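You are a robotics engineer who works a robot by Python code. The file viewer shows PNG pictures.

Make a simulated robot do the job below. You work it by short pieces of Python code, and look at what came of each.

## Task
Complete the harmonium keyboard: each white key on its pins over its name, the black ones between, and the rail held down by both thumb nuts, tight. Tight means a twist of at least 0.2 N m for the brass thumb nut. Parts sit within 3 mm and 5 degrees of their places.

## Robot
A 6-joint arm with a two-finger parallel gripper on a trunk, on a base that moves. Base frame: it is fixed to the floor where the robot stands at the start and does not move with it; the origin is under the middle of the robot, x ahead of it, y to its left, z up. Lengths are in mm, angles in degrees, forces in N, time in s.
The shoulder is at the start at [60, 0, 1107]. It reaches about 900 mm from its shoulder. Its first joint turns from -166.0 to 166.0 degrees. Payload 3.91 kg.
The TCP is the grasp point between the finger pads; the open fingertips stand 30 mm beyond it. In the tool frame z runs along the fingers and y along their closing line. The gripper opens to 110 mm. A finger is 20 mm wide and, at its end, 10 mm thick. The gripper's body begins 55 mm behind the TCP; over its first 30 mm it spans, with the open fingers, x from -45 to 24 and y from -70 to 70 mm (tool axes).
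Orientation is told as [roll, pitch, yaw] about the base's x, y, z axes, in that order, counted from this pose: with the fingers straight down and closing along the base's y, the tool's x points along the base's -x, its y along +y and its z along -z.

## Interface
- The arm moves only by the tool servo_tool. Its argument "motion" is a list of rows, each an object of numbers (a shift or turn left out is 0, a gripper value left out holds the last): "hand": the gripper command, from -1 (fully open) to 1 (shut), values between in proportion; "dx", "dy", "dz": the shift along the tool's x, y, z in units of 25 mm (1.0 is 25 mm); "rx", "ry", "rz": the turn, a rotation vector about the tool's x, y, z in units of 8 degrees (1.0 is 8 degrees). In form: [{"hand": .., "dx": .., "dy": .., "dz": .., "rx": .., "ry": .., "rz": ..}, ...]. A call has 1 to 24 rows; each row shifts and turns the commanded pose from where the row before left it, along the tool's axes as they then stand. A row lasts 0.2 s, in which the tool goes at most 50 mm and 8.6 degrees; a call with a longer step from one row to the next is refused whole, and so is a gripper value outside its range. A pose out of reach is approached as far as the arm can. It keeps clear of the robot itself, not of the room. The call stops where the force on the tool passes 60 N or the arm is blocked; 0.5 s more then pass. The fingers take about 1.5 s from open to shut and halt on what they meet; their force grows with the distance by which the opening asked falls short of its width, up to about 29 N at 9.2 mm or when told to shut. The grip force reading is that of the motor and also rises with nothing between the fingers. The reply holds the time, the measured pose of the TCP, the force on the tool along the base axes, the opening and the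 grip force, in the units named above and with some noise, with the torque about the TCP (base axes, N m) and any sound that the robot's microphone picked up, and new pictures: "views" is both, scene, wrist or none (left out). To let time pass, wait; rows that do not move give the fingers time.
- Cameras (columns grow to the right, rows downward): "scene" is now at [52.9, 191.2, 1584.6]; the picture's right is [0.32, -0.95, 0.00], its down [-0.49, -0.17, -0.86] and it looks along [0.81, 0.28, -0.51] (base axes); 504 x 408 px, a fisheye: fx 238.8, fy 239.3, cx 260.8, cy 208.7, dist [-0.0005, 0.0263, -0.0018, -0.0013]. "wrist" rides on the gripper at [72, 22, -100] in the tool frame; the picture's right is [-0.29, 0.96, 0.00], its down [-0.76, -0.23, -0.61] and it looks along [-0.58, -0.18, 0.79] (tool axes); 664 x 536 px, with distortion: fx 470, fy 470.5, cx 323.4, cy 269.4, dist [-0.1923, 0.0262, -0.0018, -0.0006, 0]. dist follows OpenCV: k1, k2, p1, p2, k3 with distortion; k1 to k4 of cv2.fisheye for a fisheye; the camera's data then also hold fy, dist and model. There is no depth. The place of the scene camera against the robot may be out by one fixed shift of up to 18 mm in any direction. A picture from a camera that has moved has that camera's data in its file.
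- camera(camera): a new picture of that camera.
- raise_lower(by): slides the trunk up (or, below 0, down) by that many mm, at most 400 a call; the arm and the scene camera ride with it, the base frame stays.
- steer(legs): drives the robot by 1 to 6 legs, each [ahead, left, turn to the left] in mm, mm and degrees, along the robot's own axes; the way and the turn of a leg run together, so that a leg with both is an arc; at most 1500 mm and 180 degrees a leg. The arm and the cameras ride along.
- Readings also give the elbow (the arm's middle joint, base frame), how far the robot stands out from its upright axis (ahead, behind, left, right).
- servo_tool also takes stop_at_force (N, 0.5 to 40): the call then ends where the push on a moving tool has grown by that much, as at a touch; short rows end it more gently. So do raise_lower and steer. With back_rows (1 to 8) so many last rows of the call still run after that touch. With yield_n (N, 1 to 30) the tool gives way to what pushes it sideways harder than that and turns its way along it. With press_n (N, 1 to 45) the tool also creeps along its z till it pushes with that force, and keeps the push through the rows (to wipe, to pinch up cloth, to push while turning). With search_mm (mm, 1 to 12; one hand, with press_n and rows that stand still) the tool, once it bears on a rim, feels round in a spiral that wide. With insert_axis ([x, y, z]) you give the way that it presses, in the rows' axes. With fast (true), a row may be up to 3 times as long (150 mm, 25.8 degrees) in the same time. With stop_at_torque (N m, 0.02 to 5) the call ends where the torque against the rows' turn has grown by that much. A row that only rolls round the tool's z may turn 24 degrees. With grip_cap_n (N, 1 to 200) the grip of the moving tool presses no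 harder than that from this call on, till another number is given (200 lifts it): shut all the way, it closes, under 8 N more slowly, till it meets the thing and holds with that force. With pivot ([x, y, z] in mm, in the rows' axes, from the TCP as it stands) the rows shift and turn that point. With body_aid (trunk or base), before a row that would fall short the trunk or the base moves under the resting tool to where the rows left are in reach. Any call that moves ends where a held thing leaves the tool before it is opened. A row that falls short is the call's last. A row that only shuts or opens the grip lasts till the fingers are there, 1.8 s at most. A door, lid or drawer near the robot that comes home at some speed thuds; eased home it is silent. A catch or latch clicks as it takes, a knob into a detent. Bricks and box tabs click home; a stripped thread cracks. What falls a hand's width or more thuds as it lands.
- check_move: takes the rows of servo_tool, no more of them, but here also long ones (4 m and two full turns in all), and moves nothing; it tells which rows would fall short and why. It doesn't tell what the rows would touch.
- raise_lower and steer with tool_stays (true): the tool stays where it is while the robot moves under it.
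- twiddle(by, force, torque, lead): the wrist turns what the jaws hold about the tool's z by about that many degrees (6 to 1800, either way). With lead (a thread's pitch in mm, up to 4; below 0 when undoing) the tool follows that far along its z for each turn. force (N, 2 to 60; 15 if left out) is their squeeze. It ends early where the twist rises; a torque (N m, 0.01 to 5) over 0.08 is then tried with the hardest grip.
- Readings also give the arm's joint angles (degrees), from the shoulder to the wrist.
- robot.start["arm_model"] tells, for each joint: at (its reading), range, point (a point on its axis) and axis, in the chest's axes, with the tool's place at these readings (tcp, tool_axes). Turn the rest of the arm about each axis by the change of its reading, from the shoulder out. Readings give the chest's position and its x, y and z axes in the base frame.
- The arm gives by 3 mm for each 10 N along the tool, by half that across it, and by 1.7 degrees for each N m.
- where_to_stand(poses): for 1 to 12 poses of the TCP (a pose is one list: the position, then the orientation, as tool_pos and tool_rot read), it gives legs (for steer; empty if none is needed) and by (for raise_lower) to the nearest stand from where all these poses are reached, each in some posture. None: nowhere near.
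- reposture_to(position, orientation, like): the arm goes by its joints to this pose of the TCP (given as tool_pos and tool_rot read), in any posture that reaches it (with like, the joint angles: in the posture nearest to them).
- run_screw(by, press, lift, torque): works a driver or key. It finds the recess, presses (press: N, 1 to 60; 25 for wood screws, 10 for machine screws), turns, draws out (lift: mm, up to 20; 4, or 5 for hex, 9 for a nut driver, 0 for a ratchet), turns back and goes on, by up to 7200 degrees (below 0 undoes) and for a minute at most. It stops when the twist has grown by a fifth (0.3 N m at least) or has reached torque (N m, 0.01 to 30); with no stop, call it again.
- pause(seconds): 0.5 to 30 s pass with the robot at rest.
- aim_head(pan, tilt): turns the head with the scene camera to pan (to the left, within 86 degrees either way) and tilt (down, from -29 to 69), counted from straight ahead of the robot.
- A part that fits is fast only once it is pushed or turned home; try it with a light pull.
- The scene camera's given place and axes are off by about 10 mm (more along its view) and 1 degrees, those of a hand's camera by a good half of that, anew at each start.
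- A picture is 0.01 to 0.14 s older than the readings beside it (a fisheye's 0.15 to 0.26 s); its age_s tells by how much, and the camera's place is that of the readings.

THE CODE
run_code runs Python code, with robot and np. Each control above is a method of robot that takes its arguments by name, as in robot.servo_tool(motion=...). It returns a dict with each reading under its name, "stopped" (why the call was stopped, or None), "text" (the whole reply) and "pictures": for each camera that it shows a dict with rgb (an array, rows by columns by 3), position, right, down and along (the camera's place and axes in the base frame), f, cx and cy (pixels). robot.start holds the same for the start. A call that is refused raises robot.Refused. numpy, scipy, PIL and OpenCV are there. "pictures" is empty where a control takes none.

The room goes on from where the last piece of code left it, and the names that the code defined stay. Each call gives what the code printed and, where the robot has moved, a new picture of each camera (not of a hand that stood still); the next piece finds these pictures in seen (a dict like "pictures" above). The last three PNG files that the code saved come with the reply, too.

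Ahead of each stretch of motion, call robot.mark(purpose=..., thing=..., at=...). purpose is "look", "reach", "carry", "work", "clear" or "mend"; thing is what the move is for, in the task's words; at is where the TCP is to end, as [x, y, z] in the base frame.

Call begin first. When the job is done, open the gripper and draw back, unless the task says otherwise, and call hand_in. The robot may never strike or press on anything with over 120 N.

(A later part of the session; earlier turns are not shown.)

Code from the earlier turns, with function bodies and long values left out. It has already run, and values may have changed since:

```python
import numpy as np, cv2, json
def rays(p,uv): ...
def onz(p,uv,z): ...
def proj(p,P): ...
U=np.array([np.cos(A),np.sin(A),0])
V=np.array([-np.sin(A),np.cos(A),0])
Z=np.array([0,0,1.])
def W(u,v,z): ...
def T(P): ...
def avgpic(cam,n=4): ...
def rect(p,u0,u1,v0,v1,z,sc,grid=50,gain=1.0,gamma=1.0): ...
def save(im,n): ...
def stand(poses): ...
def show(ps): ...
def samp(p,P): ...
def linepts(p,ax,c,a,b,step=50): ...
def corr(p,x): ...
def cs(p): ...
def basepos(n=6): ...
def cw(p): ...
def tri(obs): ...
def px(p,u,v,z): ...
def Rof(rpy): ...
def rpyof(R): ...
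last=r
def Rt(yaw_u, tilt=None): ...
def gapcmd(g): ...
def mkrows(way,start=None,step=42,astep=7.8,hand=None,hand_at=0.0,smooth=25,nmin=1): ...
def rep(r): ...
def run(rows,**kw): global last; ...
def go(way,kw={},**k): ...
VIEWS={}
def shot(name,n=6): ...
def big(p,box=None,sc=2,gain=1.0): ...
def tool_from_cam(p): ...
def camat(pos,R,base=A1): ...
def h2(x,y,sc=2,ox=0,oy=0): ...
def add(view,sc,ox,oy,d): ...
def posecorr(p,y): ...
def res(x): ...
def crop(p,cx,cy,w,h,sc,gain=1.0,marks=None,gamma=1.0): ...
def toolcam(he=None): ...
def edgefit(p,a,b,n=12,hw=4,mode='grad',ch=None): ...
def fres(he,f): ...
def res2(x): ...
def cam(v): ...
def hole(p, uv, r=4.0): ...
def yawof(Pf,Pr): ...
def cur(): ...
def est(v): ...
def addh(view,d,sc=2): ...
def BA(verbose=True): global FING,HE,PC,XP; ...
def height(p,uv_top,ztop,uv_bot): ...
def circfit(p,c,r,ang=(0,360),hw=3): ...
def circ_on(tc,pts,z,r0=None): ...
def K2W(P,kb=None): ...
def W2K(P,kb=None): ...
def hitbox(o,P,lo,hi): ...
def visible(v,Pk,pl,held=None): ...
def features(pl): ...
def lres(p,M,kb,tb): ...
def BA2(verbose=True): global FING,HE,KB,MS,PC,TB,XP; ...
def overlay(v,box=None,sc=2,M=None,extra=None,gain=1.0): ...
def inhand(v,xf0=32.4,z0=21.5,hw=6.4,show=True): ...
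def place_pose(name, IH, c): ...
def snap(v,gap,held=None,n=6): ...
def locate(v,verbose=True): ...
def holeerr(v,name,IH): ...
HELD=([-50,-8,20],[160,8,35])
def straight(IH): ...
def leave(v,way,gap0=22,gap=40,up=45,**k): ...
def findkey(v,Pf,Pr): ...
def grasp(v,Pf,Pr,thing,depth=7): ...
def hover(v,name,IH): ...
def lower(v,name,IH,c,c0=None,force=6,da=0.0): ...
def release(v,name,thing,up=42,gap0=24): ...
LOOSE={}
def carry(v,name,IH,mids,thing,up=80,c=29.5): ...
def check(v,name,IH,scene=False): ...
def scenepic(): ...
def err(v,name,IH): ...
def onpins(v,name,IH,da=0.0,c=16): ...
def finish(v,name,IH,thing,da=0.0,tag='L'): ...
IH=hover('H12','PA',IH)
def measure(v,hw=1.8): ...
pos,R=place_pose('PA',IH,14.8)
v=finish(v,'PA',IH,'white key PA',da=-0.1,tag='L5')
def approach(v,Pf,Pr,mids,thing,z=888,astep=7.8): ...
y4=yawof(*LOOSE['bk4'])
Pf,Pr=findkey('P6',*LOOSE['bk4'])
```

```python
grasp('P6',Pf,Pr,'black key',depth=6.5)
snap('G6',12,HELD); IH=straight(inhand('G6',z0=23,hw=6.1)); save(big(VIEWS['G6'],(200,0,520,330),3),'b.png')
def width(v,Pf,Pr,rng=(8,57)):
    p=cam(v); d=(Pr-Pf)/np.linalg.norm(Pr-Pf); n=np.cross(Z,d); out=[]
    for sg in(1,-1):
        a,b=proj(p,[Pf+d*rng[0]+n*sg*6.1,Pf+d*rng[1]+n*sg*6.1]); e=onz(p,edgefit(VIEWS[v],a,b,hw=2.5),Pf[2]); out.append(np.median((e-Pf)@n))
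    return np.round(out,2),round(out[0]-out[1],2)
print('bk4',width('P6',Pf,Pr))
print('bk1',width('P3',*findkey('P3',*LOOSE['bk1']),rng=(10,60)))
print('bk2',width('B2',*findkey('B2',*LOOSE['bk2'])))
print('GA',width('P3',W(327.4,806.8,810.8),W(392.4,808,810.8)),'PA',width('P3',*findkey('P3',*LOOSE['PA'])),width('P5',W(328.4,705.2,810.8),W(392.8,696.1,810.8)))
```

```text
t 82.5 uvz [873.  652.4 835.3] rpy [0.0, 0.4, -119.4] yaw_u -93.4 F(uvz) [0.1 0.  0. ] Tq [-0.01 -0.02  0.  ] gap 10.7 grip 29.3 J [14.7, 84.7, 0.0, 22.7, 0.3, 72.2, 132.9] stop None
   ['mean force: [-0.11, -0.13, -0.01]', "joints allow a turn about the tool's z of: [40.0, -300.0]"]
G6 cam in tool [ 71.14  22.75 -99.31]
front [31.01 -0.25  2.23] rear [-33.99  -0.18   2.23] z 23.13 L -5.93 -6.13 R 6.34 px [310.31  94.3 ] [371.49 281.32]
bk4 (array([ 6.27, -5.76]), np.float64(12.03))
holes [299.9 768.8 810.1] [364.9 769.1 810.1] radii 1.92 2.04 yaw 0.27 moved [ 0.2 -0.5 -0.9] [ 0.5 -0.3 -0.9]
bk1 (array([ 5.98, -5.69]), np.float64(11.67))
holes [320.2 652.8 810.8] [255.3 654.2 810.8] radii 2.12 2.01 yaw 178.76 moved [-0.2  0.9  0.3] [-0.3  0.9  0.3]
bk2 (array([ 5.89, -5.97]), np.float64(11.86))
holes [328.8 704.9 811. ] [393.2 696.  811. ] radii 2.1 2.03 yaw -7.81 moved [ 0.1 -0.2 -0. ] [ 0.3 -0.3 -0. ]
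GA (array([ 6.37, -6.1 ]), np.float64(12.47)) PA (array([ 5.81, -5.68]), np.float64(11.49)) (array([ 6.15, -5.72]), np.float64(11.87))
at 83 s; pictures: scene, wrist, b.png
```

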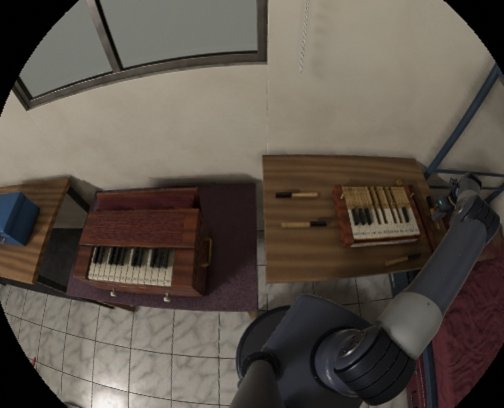

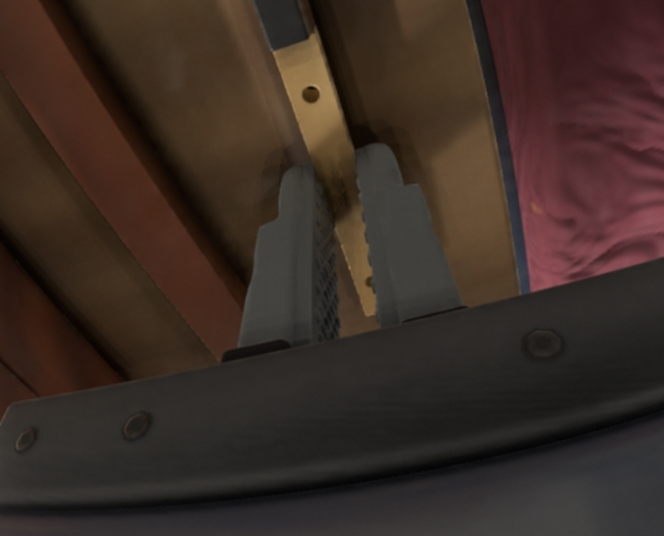

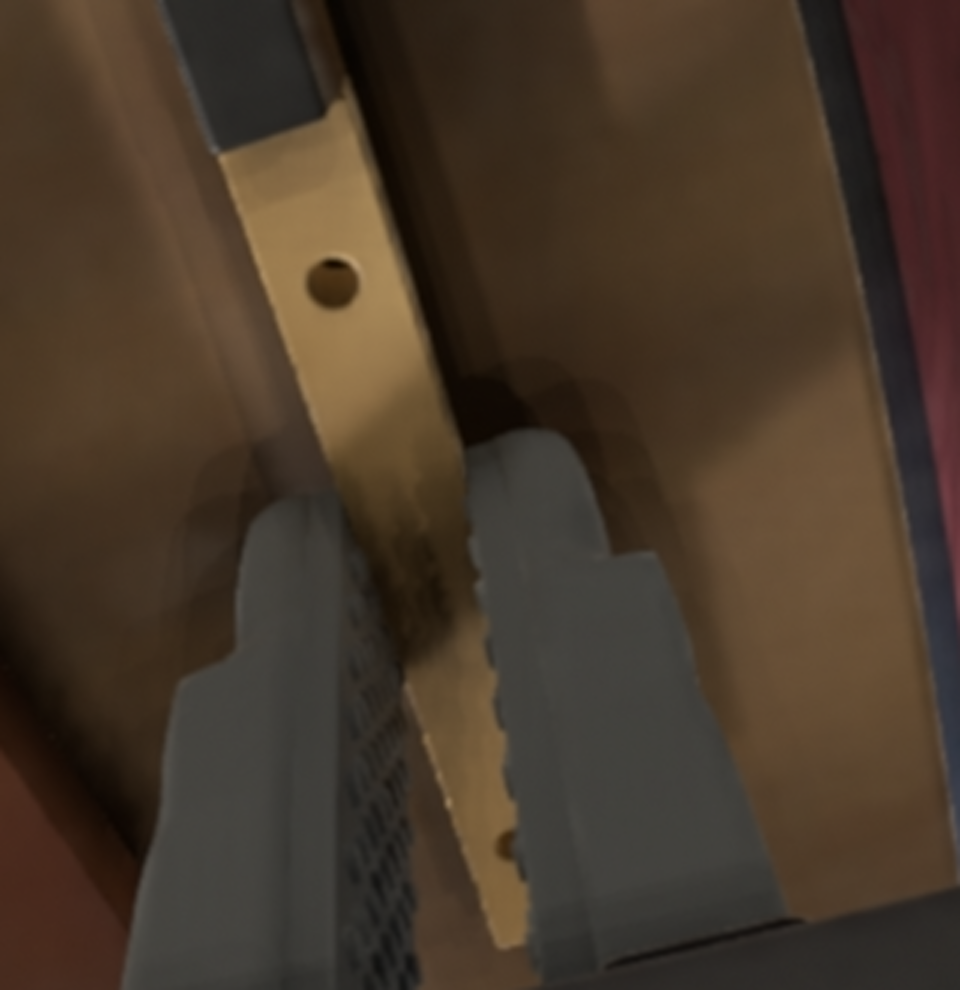

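```python
def carry(v,name,IH,mids,thing,up=80,c=29.5,astep=7.8):
    pos,R=place_pose(name,IH,c); p,R_=est(v)
    way=[(p+[0,0,up],R_)]+mids+[(pos+[0,0,30],R),(pos,R)]
    rows=mkrows(way,start=(p,R_),step=38,smooth=20,astep=astep)+[{},{}]
    t=robot.check_move(motion=rows[:24])['text']; print(len(rows),t); assert 'every row' in t
    robot.mark(purpose="carry",thing=thing,at=place_pose(name,IH,9)[0].tolist())
    run(rows,**({'fast':True} if astep>8.5 else {}))
HELD=([-50,-8,8],[115,8,37])
carry('G6','Ab',IH,[(W(850,655,950),Rt(-70)),(W(760,685,955),Rt(5))],'black key',up=75,astep=12.5)
IH=hover('H14','Ab',IH)
```

```text
21 every row is in reach
t 86.8 uvz [657.9 722.6 910.3] rpy [0.0, -0.1, 64.2] yaw_u 90.2 F(uvz) [-0.  -0.4 -0.2] Tq [-0.   -0.02 -0.01] gap 10.7 grip 29.5 J [-4.4, 61.5, 0.0, 57.7, 0.1, 60.6, -31.7] stop None
   ['mean force: [-0.14, 0.27, -0.68]', "joints allow a turn about the tool's z of: [200.0, -140.0]"]
H14 cam in tool [ 70.8   20.22 -99.12]
front [31.19  0.12  2.14] rear [-33.81   0.16   2.14] z 23.34 L -5.66 -5.85 R 6.43 px [311.59  92.48] [372.6  280.35]
locate H14 [ 0.05  0.09 -0.04  0.71 -0.77  0.6 ] n 51 med 0.11 sd [0.11 0.11 0.06 0.34 0.32 0.2 ]
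holes minus pins (a,b,height): [[0.09, 2.25, 29.07], [-0.07, 2.25, 29.28]]
at 87 s; pictures: scene, wrist, a.png
```

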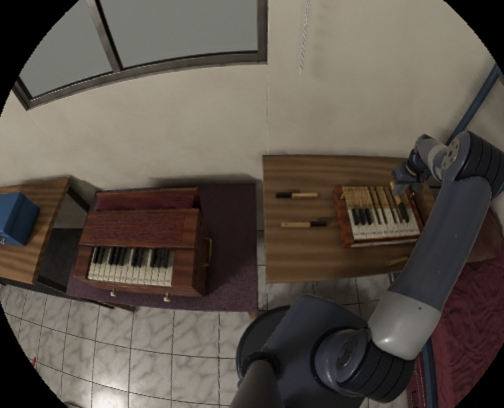

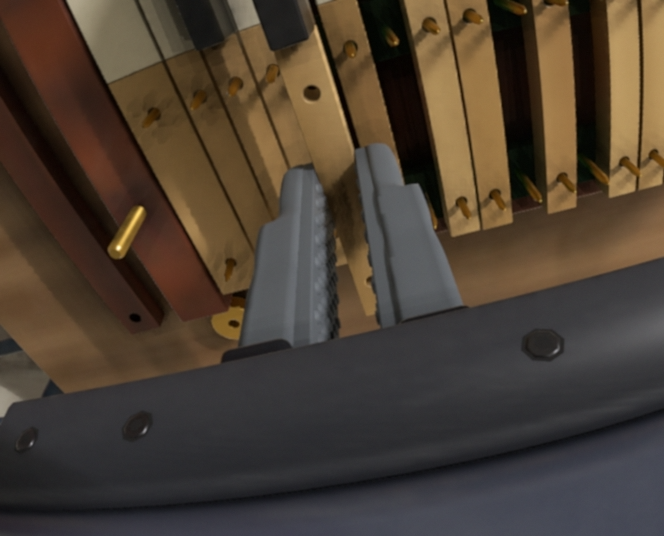

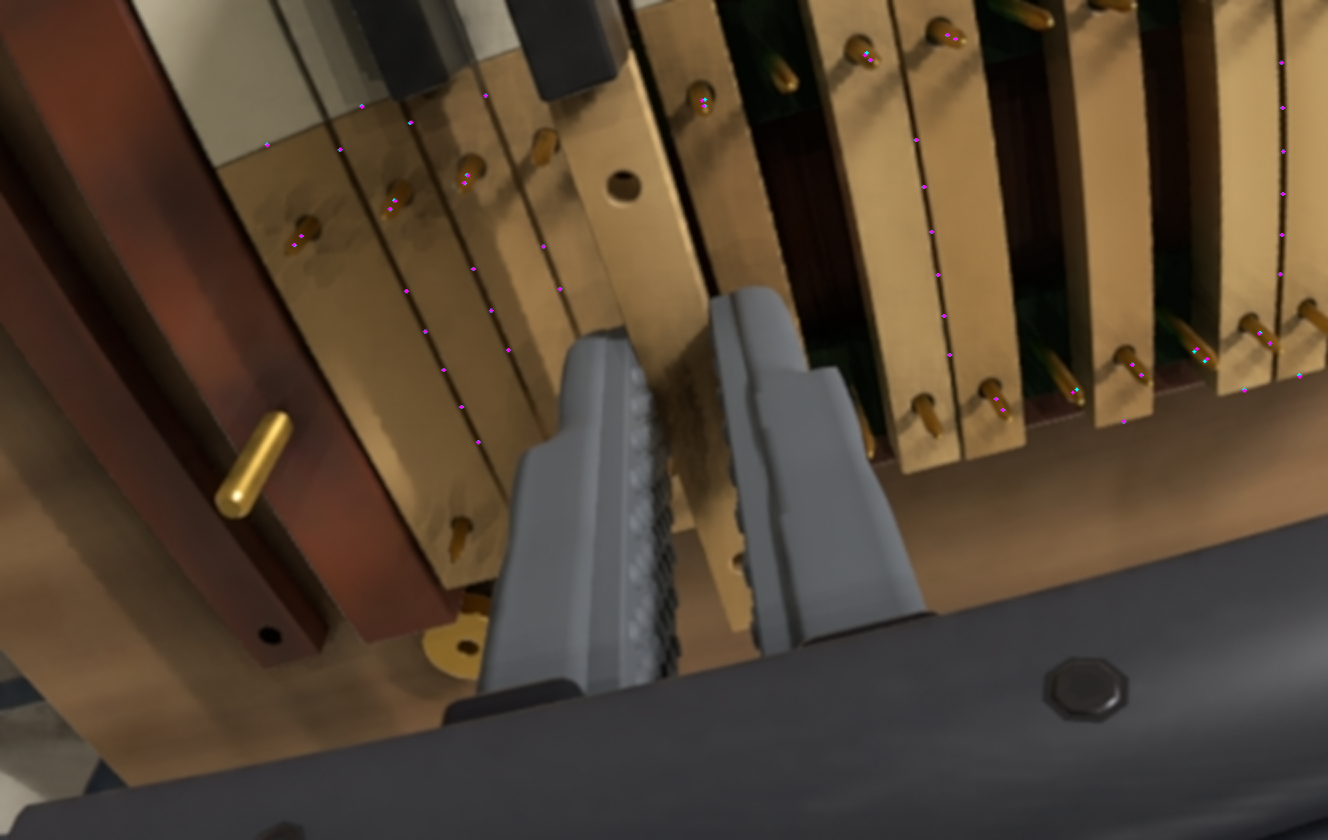

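```python
def onpins(v,name,IH,da=0.0,c=15.5):
    if err(v,name,IH)>1.3:
        pos,R=place_pose(name,IH,26.2); go([(pos+da*U,R)],start=est(v),nmin=2)
        v=v+'b'; check(v,name,IH)
        if err(v,name,IH)>1.6: return v,False
        # the last correction is still partly to come: take only half of what is left
        p,R=est(v); tgt,Rg=place_pose(name,IH,c); tgt=tgt+da*U; tgt[:2]=(tgt[:2]+p[:2])/2
        run(mkrows([(tgt,Rg)],start=(p,R),step=5),stop_at_force=8)
    else:
        h=W2K([est(v)[0]+est(v)[1]@IH[0]])[0][2]
        lower(v,name,IH,c,c0=min(h-0.5,26.5),force=8,da=da)
    v=v+'c'; check(v,name,IH); return v,not last['stopped']
v,ok=onpins('H14','Ab',IH)
```

```text
t 87.4 uvz [659.7 720.1 909.4] rpy [0.0, 0.0, 64.1] yaw_u 90.1 F(uvz) [ 0.  -0.1 -0.6] Tq [-0.01  0.   -0.02] gap 10.7 grip 29.0 J [-4.3, 61.5, 0.0, 58.2, 0.1, 60.2, -31.7] stop None
   ["joints allow a turn about the tool's z of: [200.0, -140.0]"]
H14b cam in tool [ 70.    22.37 -99.1 ]
locate H14b [-0.    0.08 -0.03  0.93 -1.39 -0.41] n 50 med 0.19 sd [0.1  0.11 0.06 0.33 0.29 0.19]
holes minus pins (a,b,height): [[0.02, 0.15, 27.22], [-0.04, 0.15, 27.41]]
front end a-error 0.13
t 88.6 uvz [659.  720.1 897.9] rpy [-0.5, 0.3, 64.1] yaw_u 90.1 F(uvz) [1.  2.4 0.4] Tq [ 0.06 -0.04  0.02] gap 10.7 grip 29.2 J [-4.4, 62.5, 0.0, 58.4, -0.6, 59.1, -31.2] stop None
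   ["joints allow a turn about the tool's z of: [200.0, -140.0]"]
H14bc cam in tool [ 70.44  20.87 -99.62]
locate H14bc [-0.07 -0.04 -0.15 -0.5  -0.97 -0.19] n 45 med 0.22 sd [0.13 0.12 0.07 0.31 0.32 0.23]
holes minus pins (a,b,height): [[0.12, -0.84, 16.66], [0.25, -0.84, 16.44]]
front end a-error -0.11
at 89 s; pictures: scene, wrist, a.png
```

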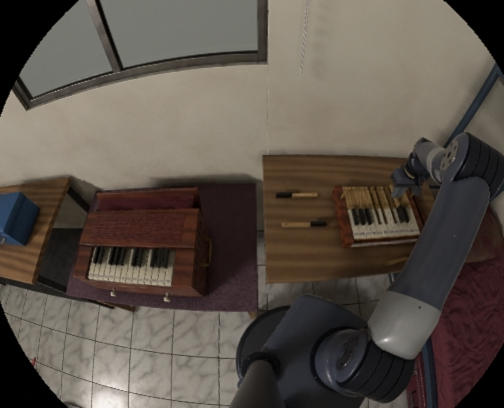

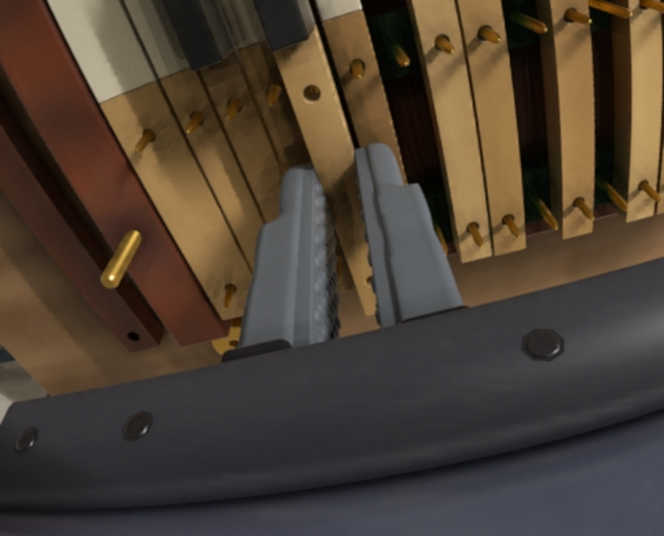

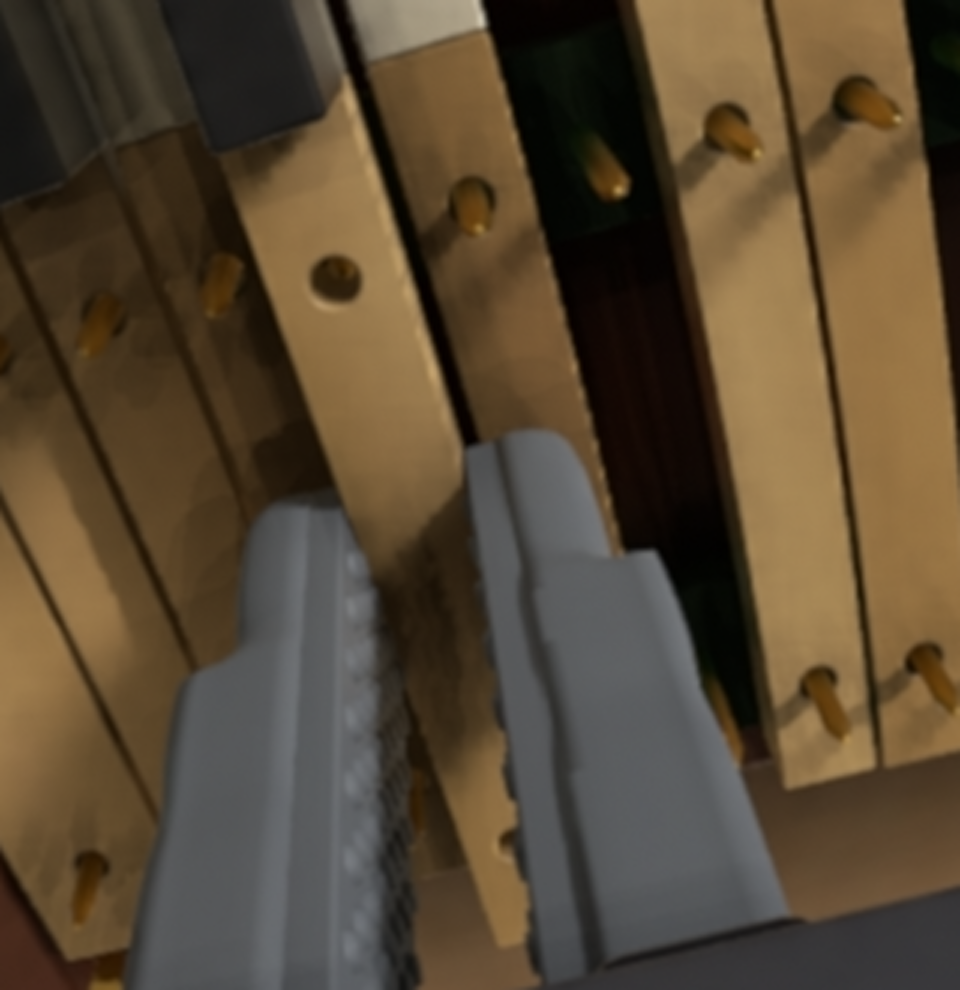

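```python
def finish(v,name,IH,thing,da=0.0,db=0.0,tag='L'):
    depth=30-IH[0][2]
    h=W2K([est(v)[0]+est(v)[1]@IH[0]])[0][2]
    p1,R=place_pose(name,IH,h-0.5); p2,_=place_pose(name,IH,depth+1.7); d=da*U+db*V
    run(mkrows([(p1+d,R)],start=est(v),nmin=2)+mkrows([(p2+d,R)],start=(p1+d,R),step=5),stop_at_force=5)
    v=v+'d'; check(v,name,IH)
    I3=inhand(v,IH[0][0],IH[0][2])
    if not last['stopped'] and last['ft_force'][2]<2.5 and abs(I3[0][0]-IH[0][0])<0.5 and abs(I3[0][2]-IH[0][2])<1.0:
        release(v,name,thing)
        snap(tag,24); locate(tag); save(overlay(tag,None,2,MS[tag]),'a.png')
    scenepic(); return v
v=finish(v,'Ab',IH,'black key',db=0.3,tag='L6')
```

```text
t 90.0 uvz [659.2 720.8 889.8] rpy [0.0, 0.3, 64.1] yaw_u 90.1 F(uvz) [-0.  -0.4  0.3] Tq [ 0.04 -0.    0.01] gap 10.7 grip 28.6 J [-4.4, 63.6, 0.0, 57.9, -0.2, 58.8, -31.5] stop None
   ["joints allow a turn about the tool's z of: [200.0, -140.0]"]
H14bcd cam in tool [ 71.87  21.71 -98.23]
locate H14bcd [-0.07 -0.06 -0.02  0.49 -0.24  0.4 ] n 42 med 0.26 sd [0.12 0.13 0.06 0.31 0.29 0.22]
holes minus pins (a,b,height): [[-0.2, -0.28, 7.79], [-0.19, -0.28, 7.64]]
front end a-error -0.23
front [31.18  0.04  2.31] rear [-3.382e+01 -3.000e-02  2.310e+00] z 22.96 L -5.8 -5.92 R 6.36 px [310.09  93.89] [371.53 281.21]
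t 91.7 uvz [659.9 720.1 928.7] rpy [0.1, 0.4, 64.1] yaw_u 90.1 F(uvz) [ 0.6 -0.1  0.7] Tq [0.   0.02 0.04] gap 24.4 grip 0.1 J [-4.3, 59.7, 0.0, 57.5, -0.2, 63.0, -31.6] stop None
   ["joints allow a turn about the tool's z of: [200.0, -140.0]"]
L6 cam in tool [  71.61   21.89 -100.66]
locate L6 [ 0.   -0.01 -0.07  0.92  0.21 -0.03] n 84 med 0.17 sd [0.1  0.09 0.05 0.3  0.31 0.2 ]
at 92 s; pictures: scene, wrist, a.png, b.png
```

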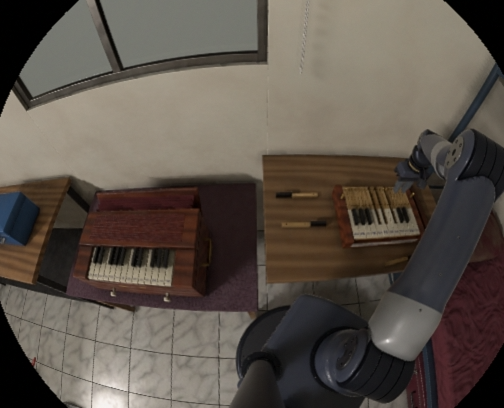

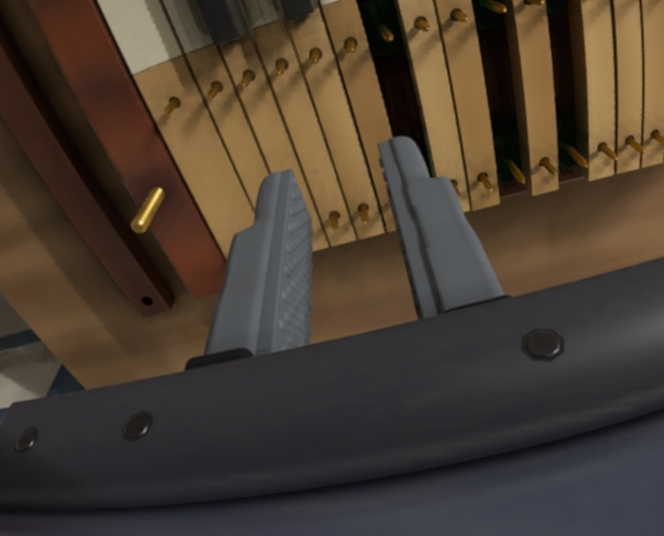

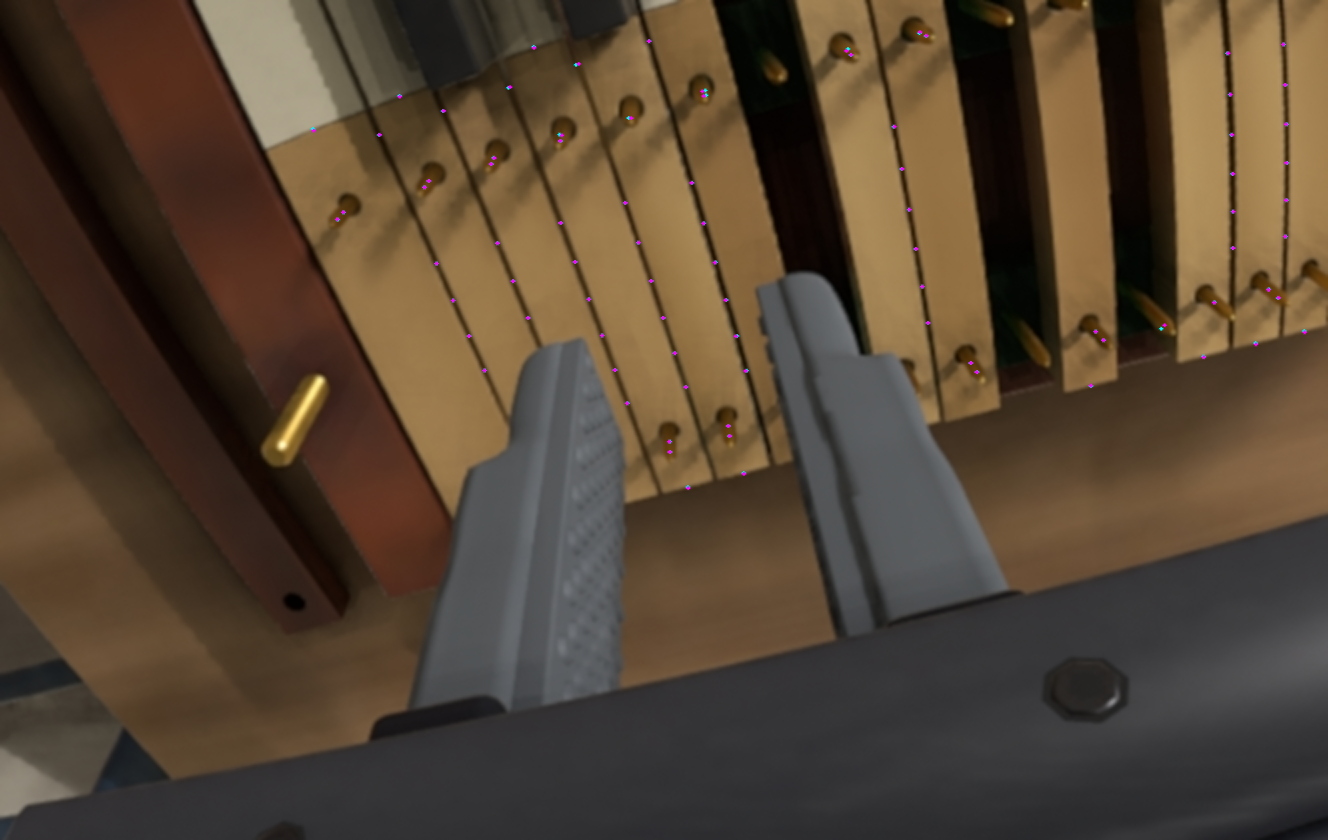

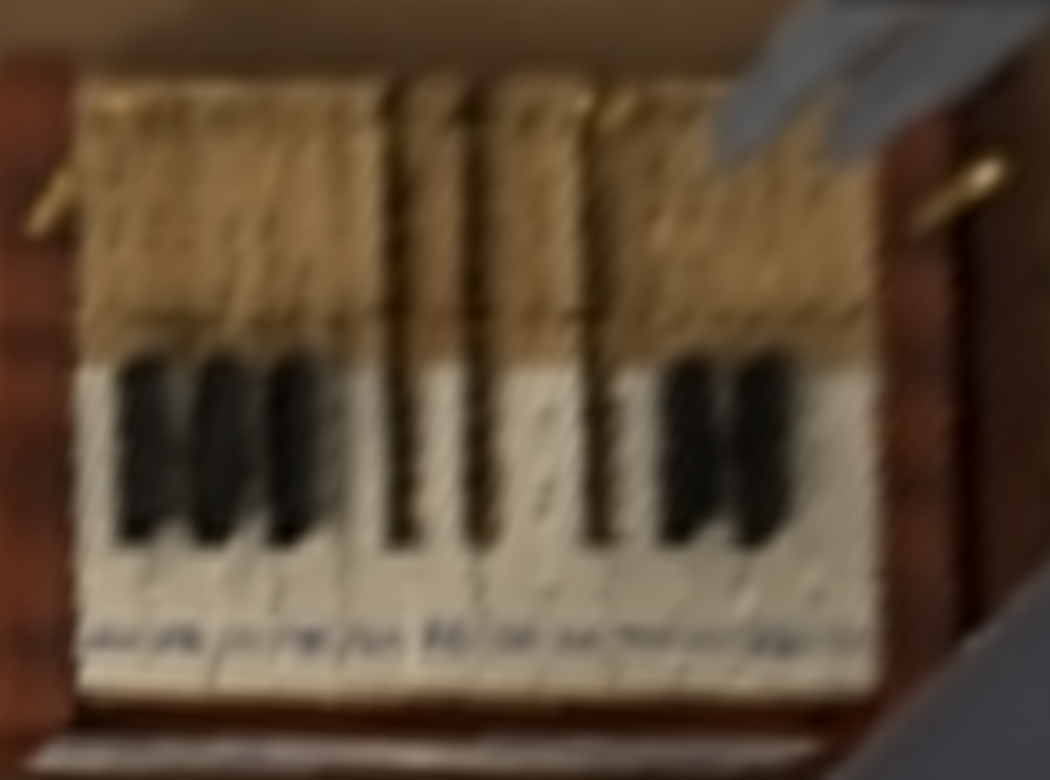

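```python
def fetch(v,key,name,mid1,mid2,tag,thing='black key',up=80,astep=7.8):
    global Pf,Pr,IH
    approach(v,*LOOSE[key],mid1,thing,astep=astep)
    snap('P'+tag,40); save(big(VIEWS['P'+tag]),'c.png'); Pf,Pr=findkey('P'+tag,*LOOSE[key])
    assert np.linalg.norm(Pf-LOOSE[key][0])<5 and np.linalg.norm(Pr-LOOSE[key][1])<5
    grasp('P'+tag,Pf,Pr,thing,depth=6.5)
    snap('G'+tag,12,HELD); IH=straight(inhand('G'+tag,z0=23,hw=6.1)); save(big(VIEWS['G'+tag],(200,0,520,330),3),'b.png')
    assert 9<last['finger_gap']<10.95 and 19<IH[0][2]<26
    carry('G'+tag,name,IH,mid2,thing,up=up,astep=astep)
    IH=hover('H'+tag,name,IH)
fetch('L6','bk3','Gb',[(W(634,520,935),Rt(178))],[(W(632,560,945),Rt(165))],'x7')
```

```text
14 every row is in reach
t 95.5 uvz [629.  494.8 887.2] rpy [-0.2, -0.3, 161.6] yaw_u -172.4 F(uvz) [-0.8  0.5  0.2] Tq [ 0.01 -0.02 -0.01] gap 40.5 grip 0.1 J [9.8, 43.4, 0.0, 103.6, 0.6, 33.0, -143.9] stop None
   ["joints allow a turn about the tool's z of: [310.0, -30.0]"]
Px7 cam in tool [  72.51   21.83 -100.56]
holes [661.5 500.4 811.3] [596.8 493.3 811.3] radii 2.18 2.07 yaw -173.7 moved [-0.7 -0.7 -0.2] [-1.1  1.1  0.8]
t 97.4 uvz [630.9 497.9 836.2] rpy [0.1, 0.0, 160.7] yaw_u -173.3 F(uvz) [ 0.4  0.5 -0.1] Tq [-0.01  0.03  0.  ] gap 10.6 grip 29.1 J [9.2, 51.9, 0.0, 101.8, -0.3, 26.2, -141.5] stop None
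   ['mean force: [0.12, -0.19, 0.07]', "joints allow a turn about the tool's z of: [310.0, -30.0]"]
Gx7 cam in tool [ 71.74  19.87 -99.47]
front [31.06 -0.17  2.28] rear [-33.94   0.1    2.28] z 23.17 L -5.97 -5.87 R 6.26 px [310.66  93.91] [372.06 280.97]
19 every row is in reach
t 101.3 uvz [633.2 718.9 910.6] rpy [-0.3, -0.6, 64.1] yaw_u 90.1 F(uvz) [-0.3  0.6  0.7] Tq [-0.01 -0.02 -0.03] gap 10.6 grip 28.5 J [-6.4, 59.1, 0.0, 62.9, 0.0, 57.4, -29.5] stop None
   ['mean force: [0.09, 0.08, -0.13]', "joints allow a turn about the tool's z of: [200.0, -140.0]"]
Hx7 cam in tool [  71.2    21.2  -100.76]
front [3.113e+01 1.000e-02 2.160e+00] rear [-33.87   0.15   2.16] z 23.46 L -5.79 -5.86 R 6.37 px [311.5  92.6] [372.53 280.24]
locate Hx7 [-0.02 -0.14 -0.06  0.16 -0.27 -1.41] n 83 med 0.12 sd [0.1  0.1  0.04 0.29 0.27 0.16]
holes minus pins (a,b,height): [[-0.49, -1.7, 28.59], [-0.41, -1.7, 29.23]]
at 101 s; pictures: scene, wrist, c.png, b.png, a.png
```

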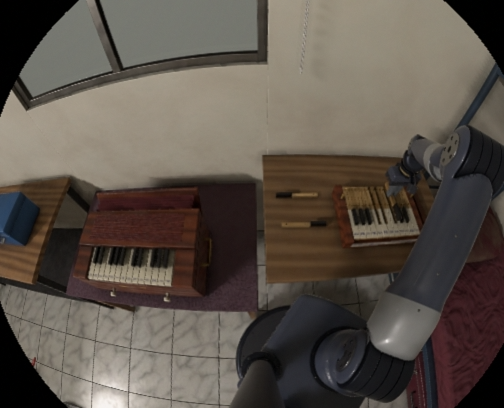

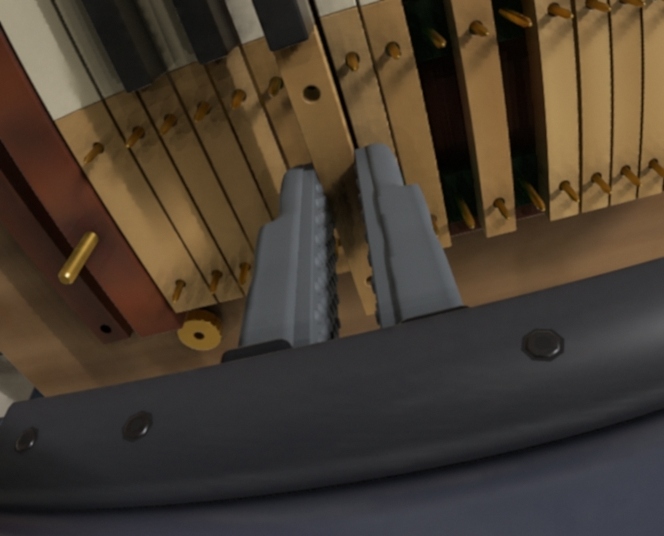

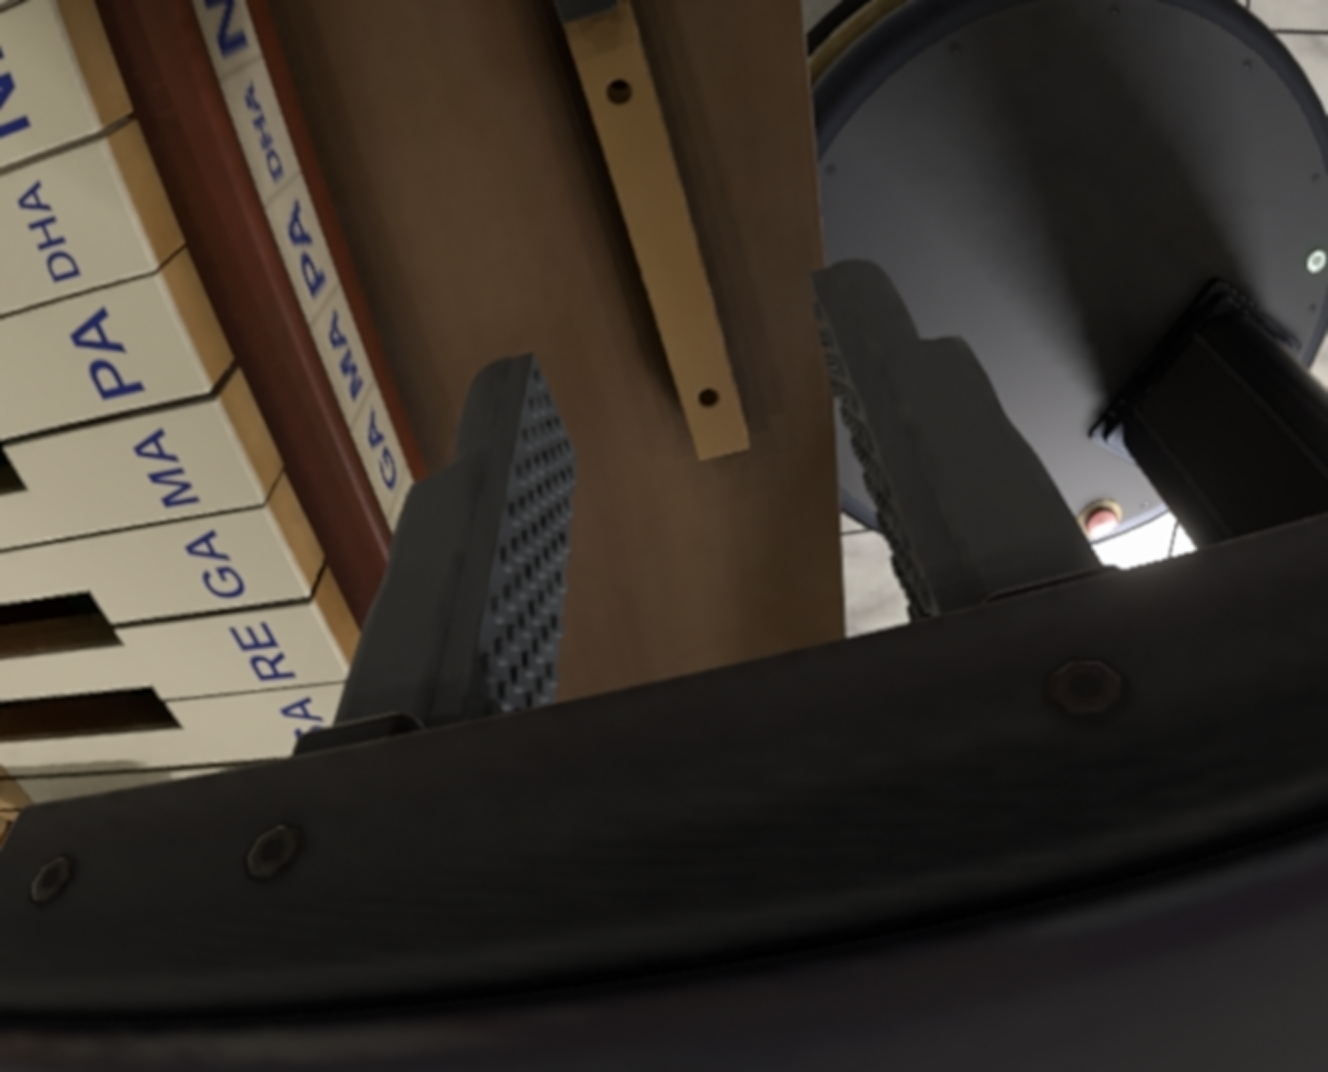

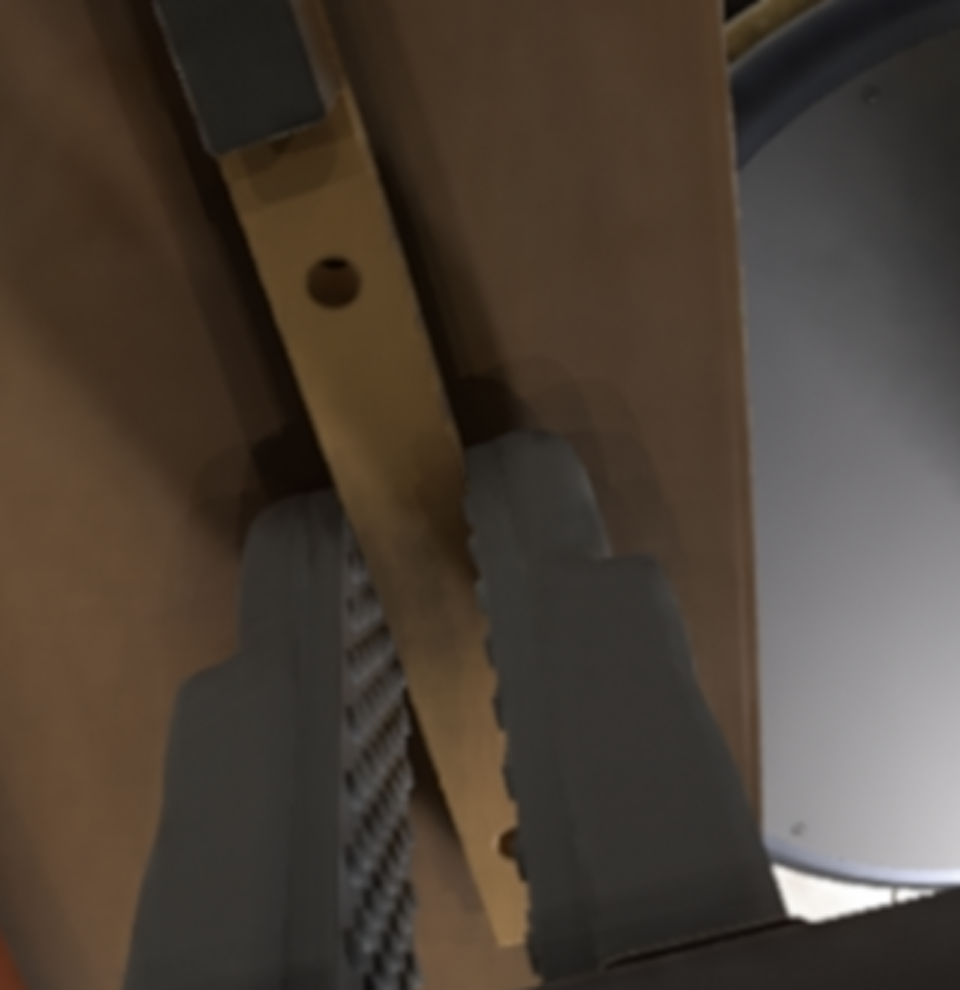

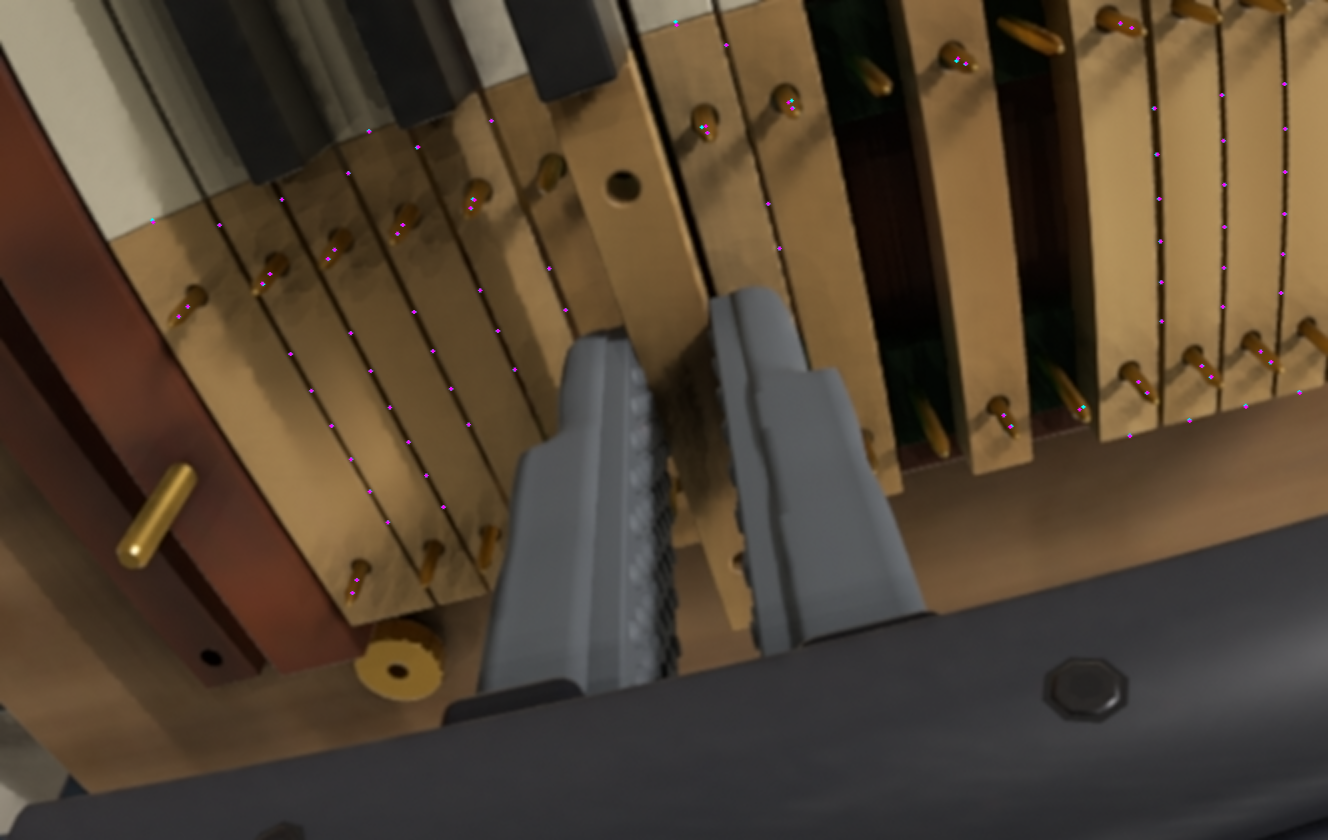

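```python
v,ok=onpins('Hx7','Gb',IH)
```

```text
t 102.2 uvz [634.2 721.4 908.9] rpy [0.1, 0.2, 64.1] yaw_u 90.1 F(uvz) [ 0.4 -0.7  0.4] Tq [ 0.   -0.01  0.01] gap 10.6 grip 29.1 J [-6.4, 60.1, 0.0, 61.4, 0.2, 58.7, -29.6] stop None
   ["joints allow a turn about the tool's z of: [200.0, -140.0]"]
Hx7b cam in tool [ 72.46  21.18 -97.71]
locate Hx7b [-0.06 -0.2  -0.08  0.22  0.53 -0.01] n 81 med 0.15 sd [0.11 0.1  0.04 0.29 0.3  0.16]
holes minus pins (a,b,height): [[-0.22, 0.46, 25.77], [-0.12, 0.46, 25.78]]
front end a-error -0.41
t 103.4 uvz [634.2 720.8 898.3] rpy [-0.2, 0.3, 64.0] yaw_u 90.0 F(uvz) [-0.6  0.3 -0.4] Tq [ 0.05 -0.01  0.01] gap 10.6 grip 28.9 J [-6.6, 60.9, 0.0, 61.8, -0.4, 57.4, -29.1] stop None
   ["joints allow a turn about the tool's z of: [200.0, -140.0]"]
Hx7bc cam in tool [ 71.46  21.69 -99.5 ]
locate Hx7bc [-0.1  -0.16 -0.18 -0.64  0.12 -1.09] n 72 med 0.24 sd [0.12 0.11 0.05 0.3  0.31 0.19]
holes minus pins (a,b,height): [[-0.77, -0.28, 15.93], [-0.59, -0.28, 15.66]]
front end a-error -1.1
at 103 s; pictures: scene, wrist, a.png
```

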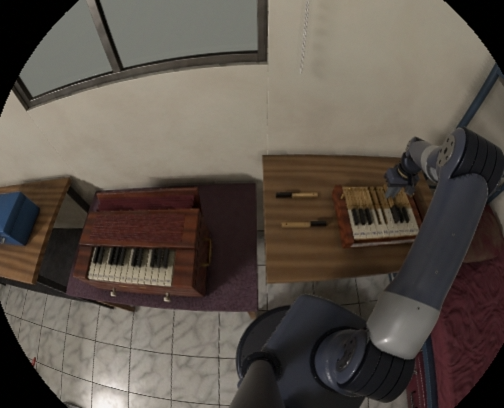

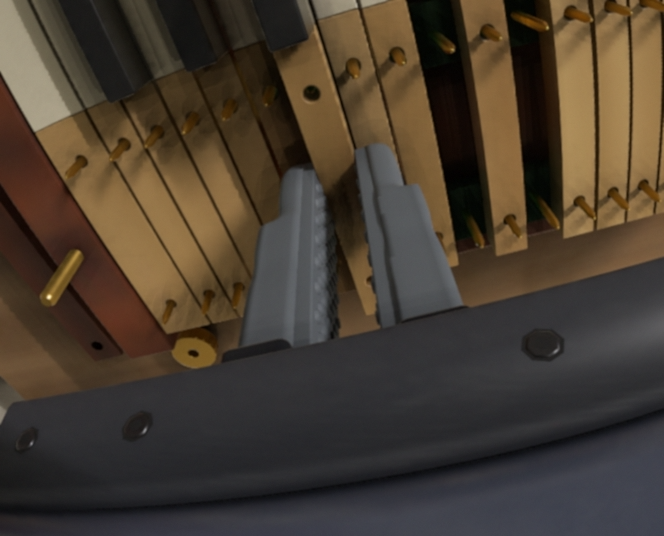

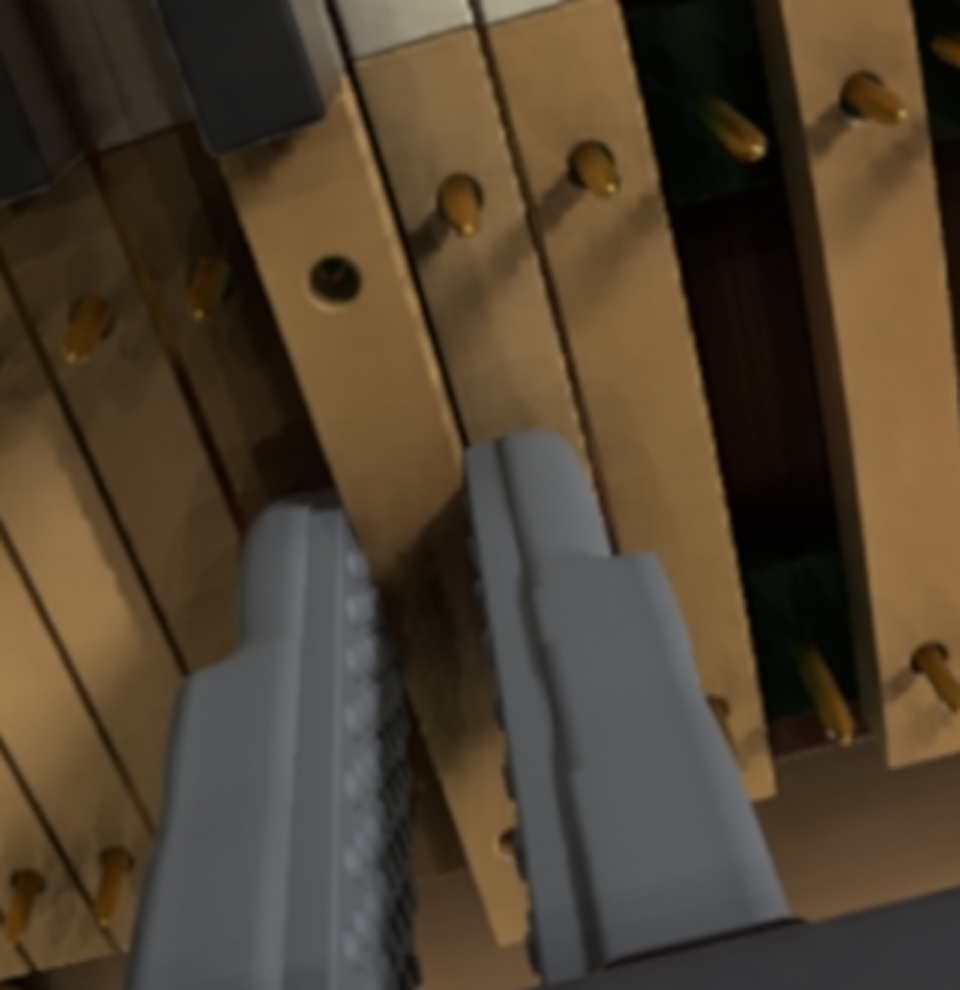

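```python
v=finish(v,'Gb',IH,'black key',db=0.1,tag='L7')
```

```text
t 105.1 uvz [635.1 721.1 889.2] rpy [0.2, 0.3, 64.1] yaw_u 90.1 F(uvz) [-1.  -0.2  0.8] Tq [-0.    0.03 -0.01] gap 10.6 grip 28.8 J [-6.3, 62.0, 0.0, 61.3, 0.1, 57.1, -29.7] stop None
   ["joints allow a turn about the tool's z of: [200.0, -140.0]"]
Hx7bcd cam in tool [  71.14   20.31 -100.66]
locate Hx7bcd [-0.07 -0.09 -0.13 -1.56 -0.17 -1.03] n 69 med 0.18 sd [0.11 0.1  0.05 0.25 0.26 0.17]
holes minus pins (a,b,height): [[0.33, -0.34, 7.97], [0.46, -0.34, 7.7]]
front end a-error 0.09
front [31.04  0.06  2.3 ] rear [-33.96   0.06   2.3 ] z 23.27 L -5.92 -5.93 R 6.35 px [309.37  93.56] [371.88 280.94]
t 106.4 uvz [634.7 722.  933. ] rpy [0.2, 0.4, 64.1] yaw_u 90.1 F(uvz) [ 0.4 -0.7 -1.3] Tq [ 0.02 -0.01 -0.02] gap 24.6 grip 0.0 J [-6.3, 57.9, 0.0, 60.8, 0.1, 61.7, -29.7] stop None
   ["joints allow a turn about the tool's z of: [200.0, -140.0]"]
L7 cam in tool [ 72.01  20.4  -98.33]
locate L7 [-0.03 -0.15 -0.08 -0.8  -0.16  0.13] n 115 med 0.14 sd [0.1  0.09 0.04 0.32 0.31 0.16]
at 106 s; pictures: scene, wrist, a.png, b.png
```

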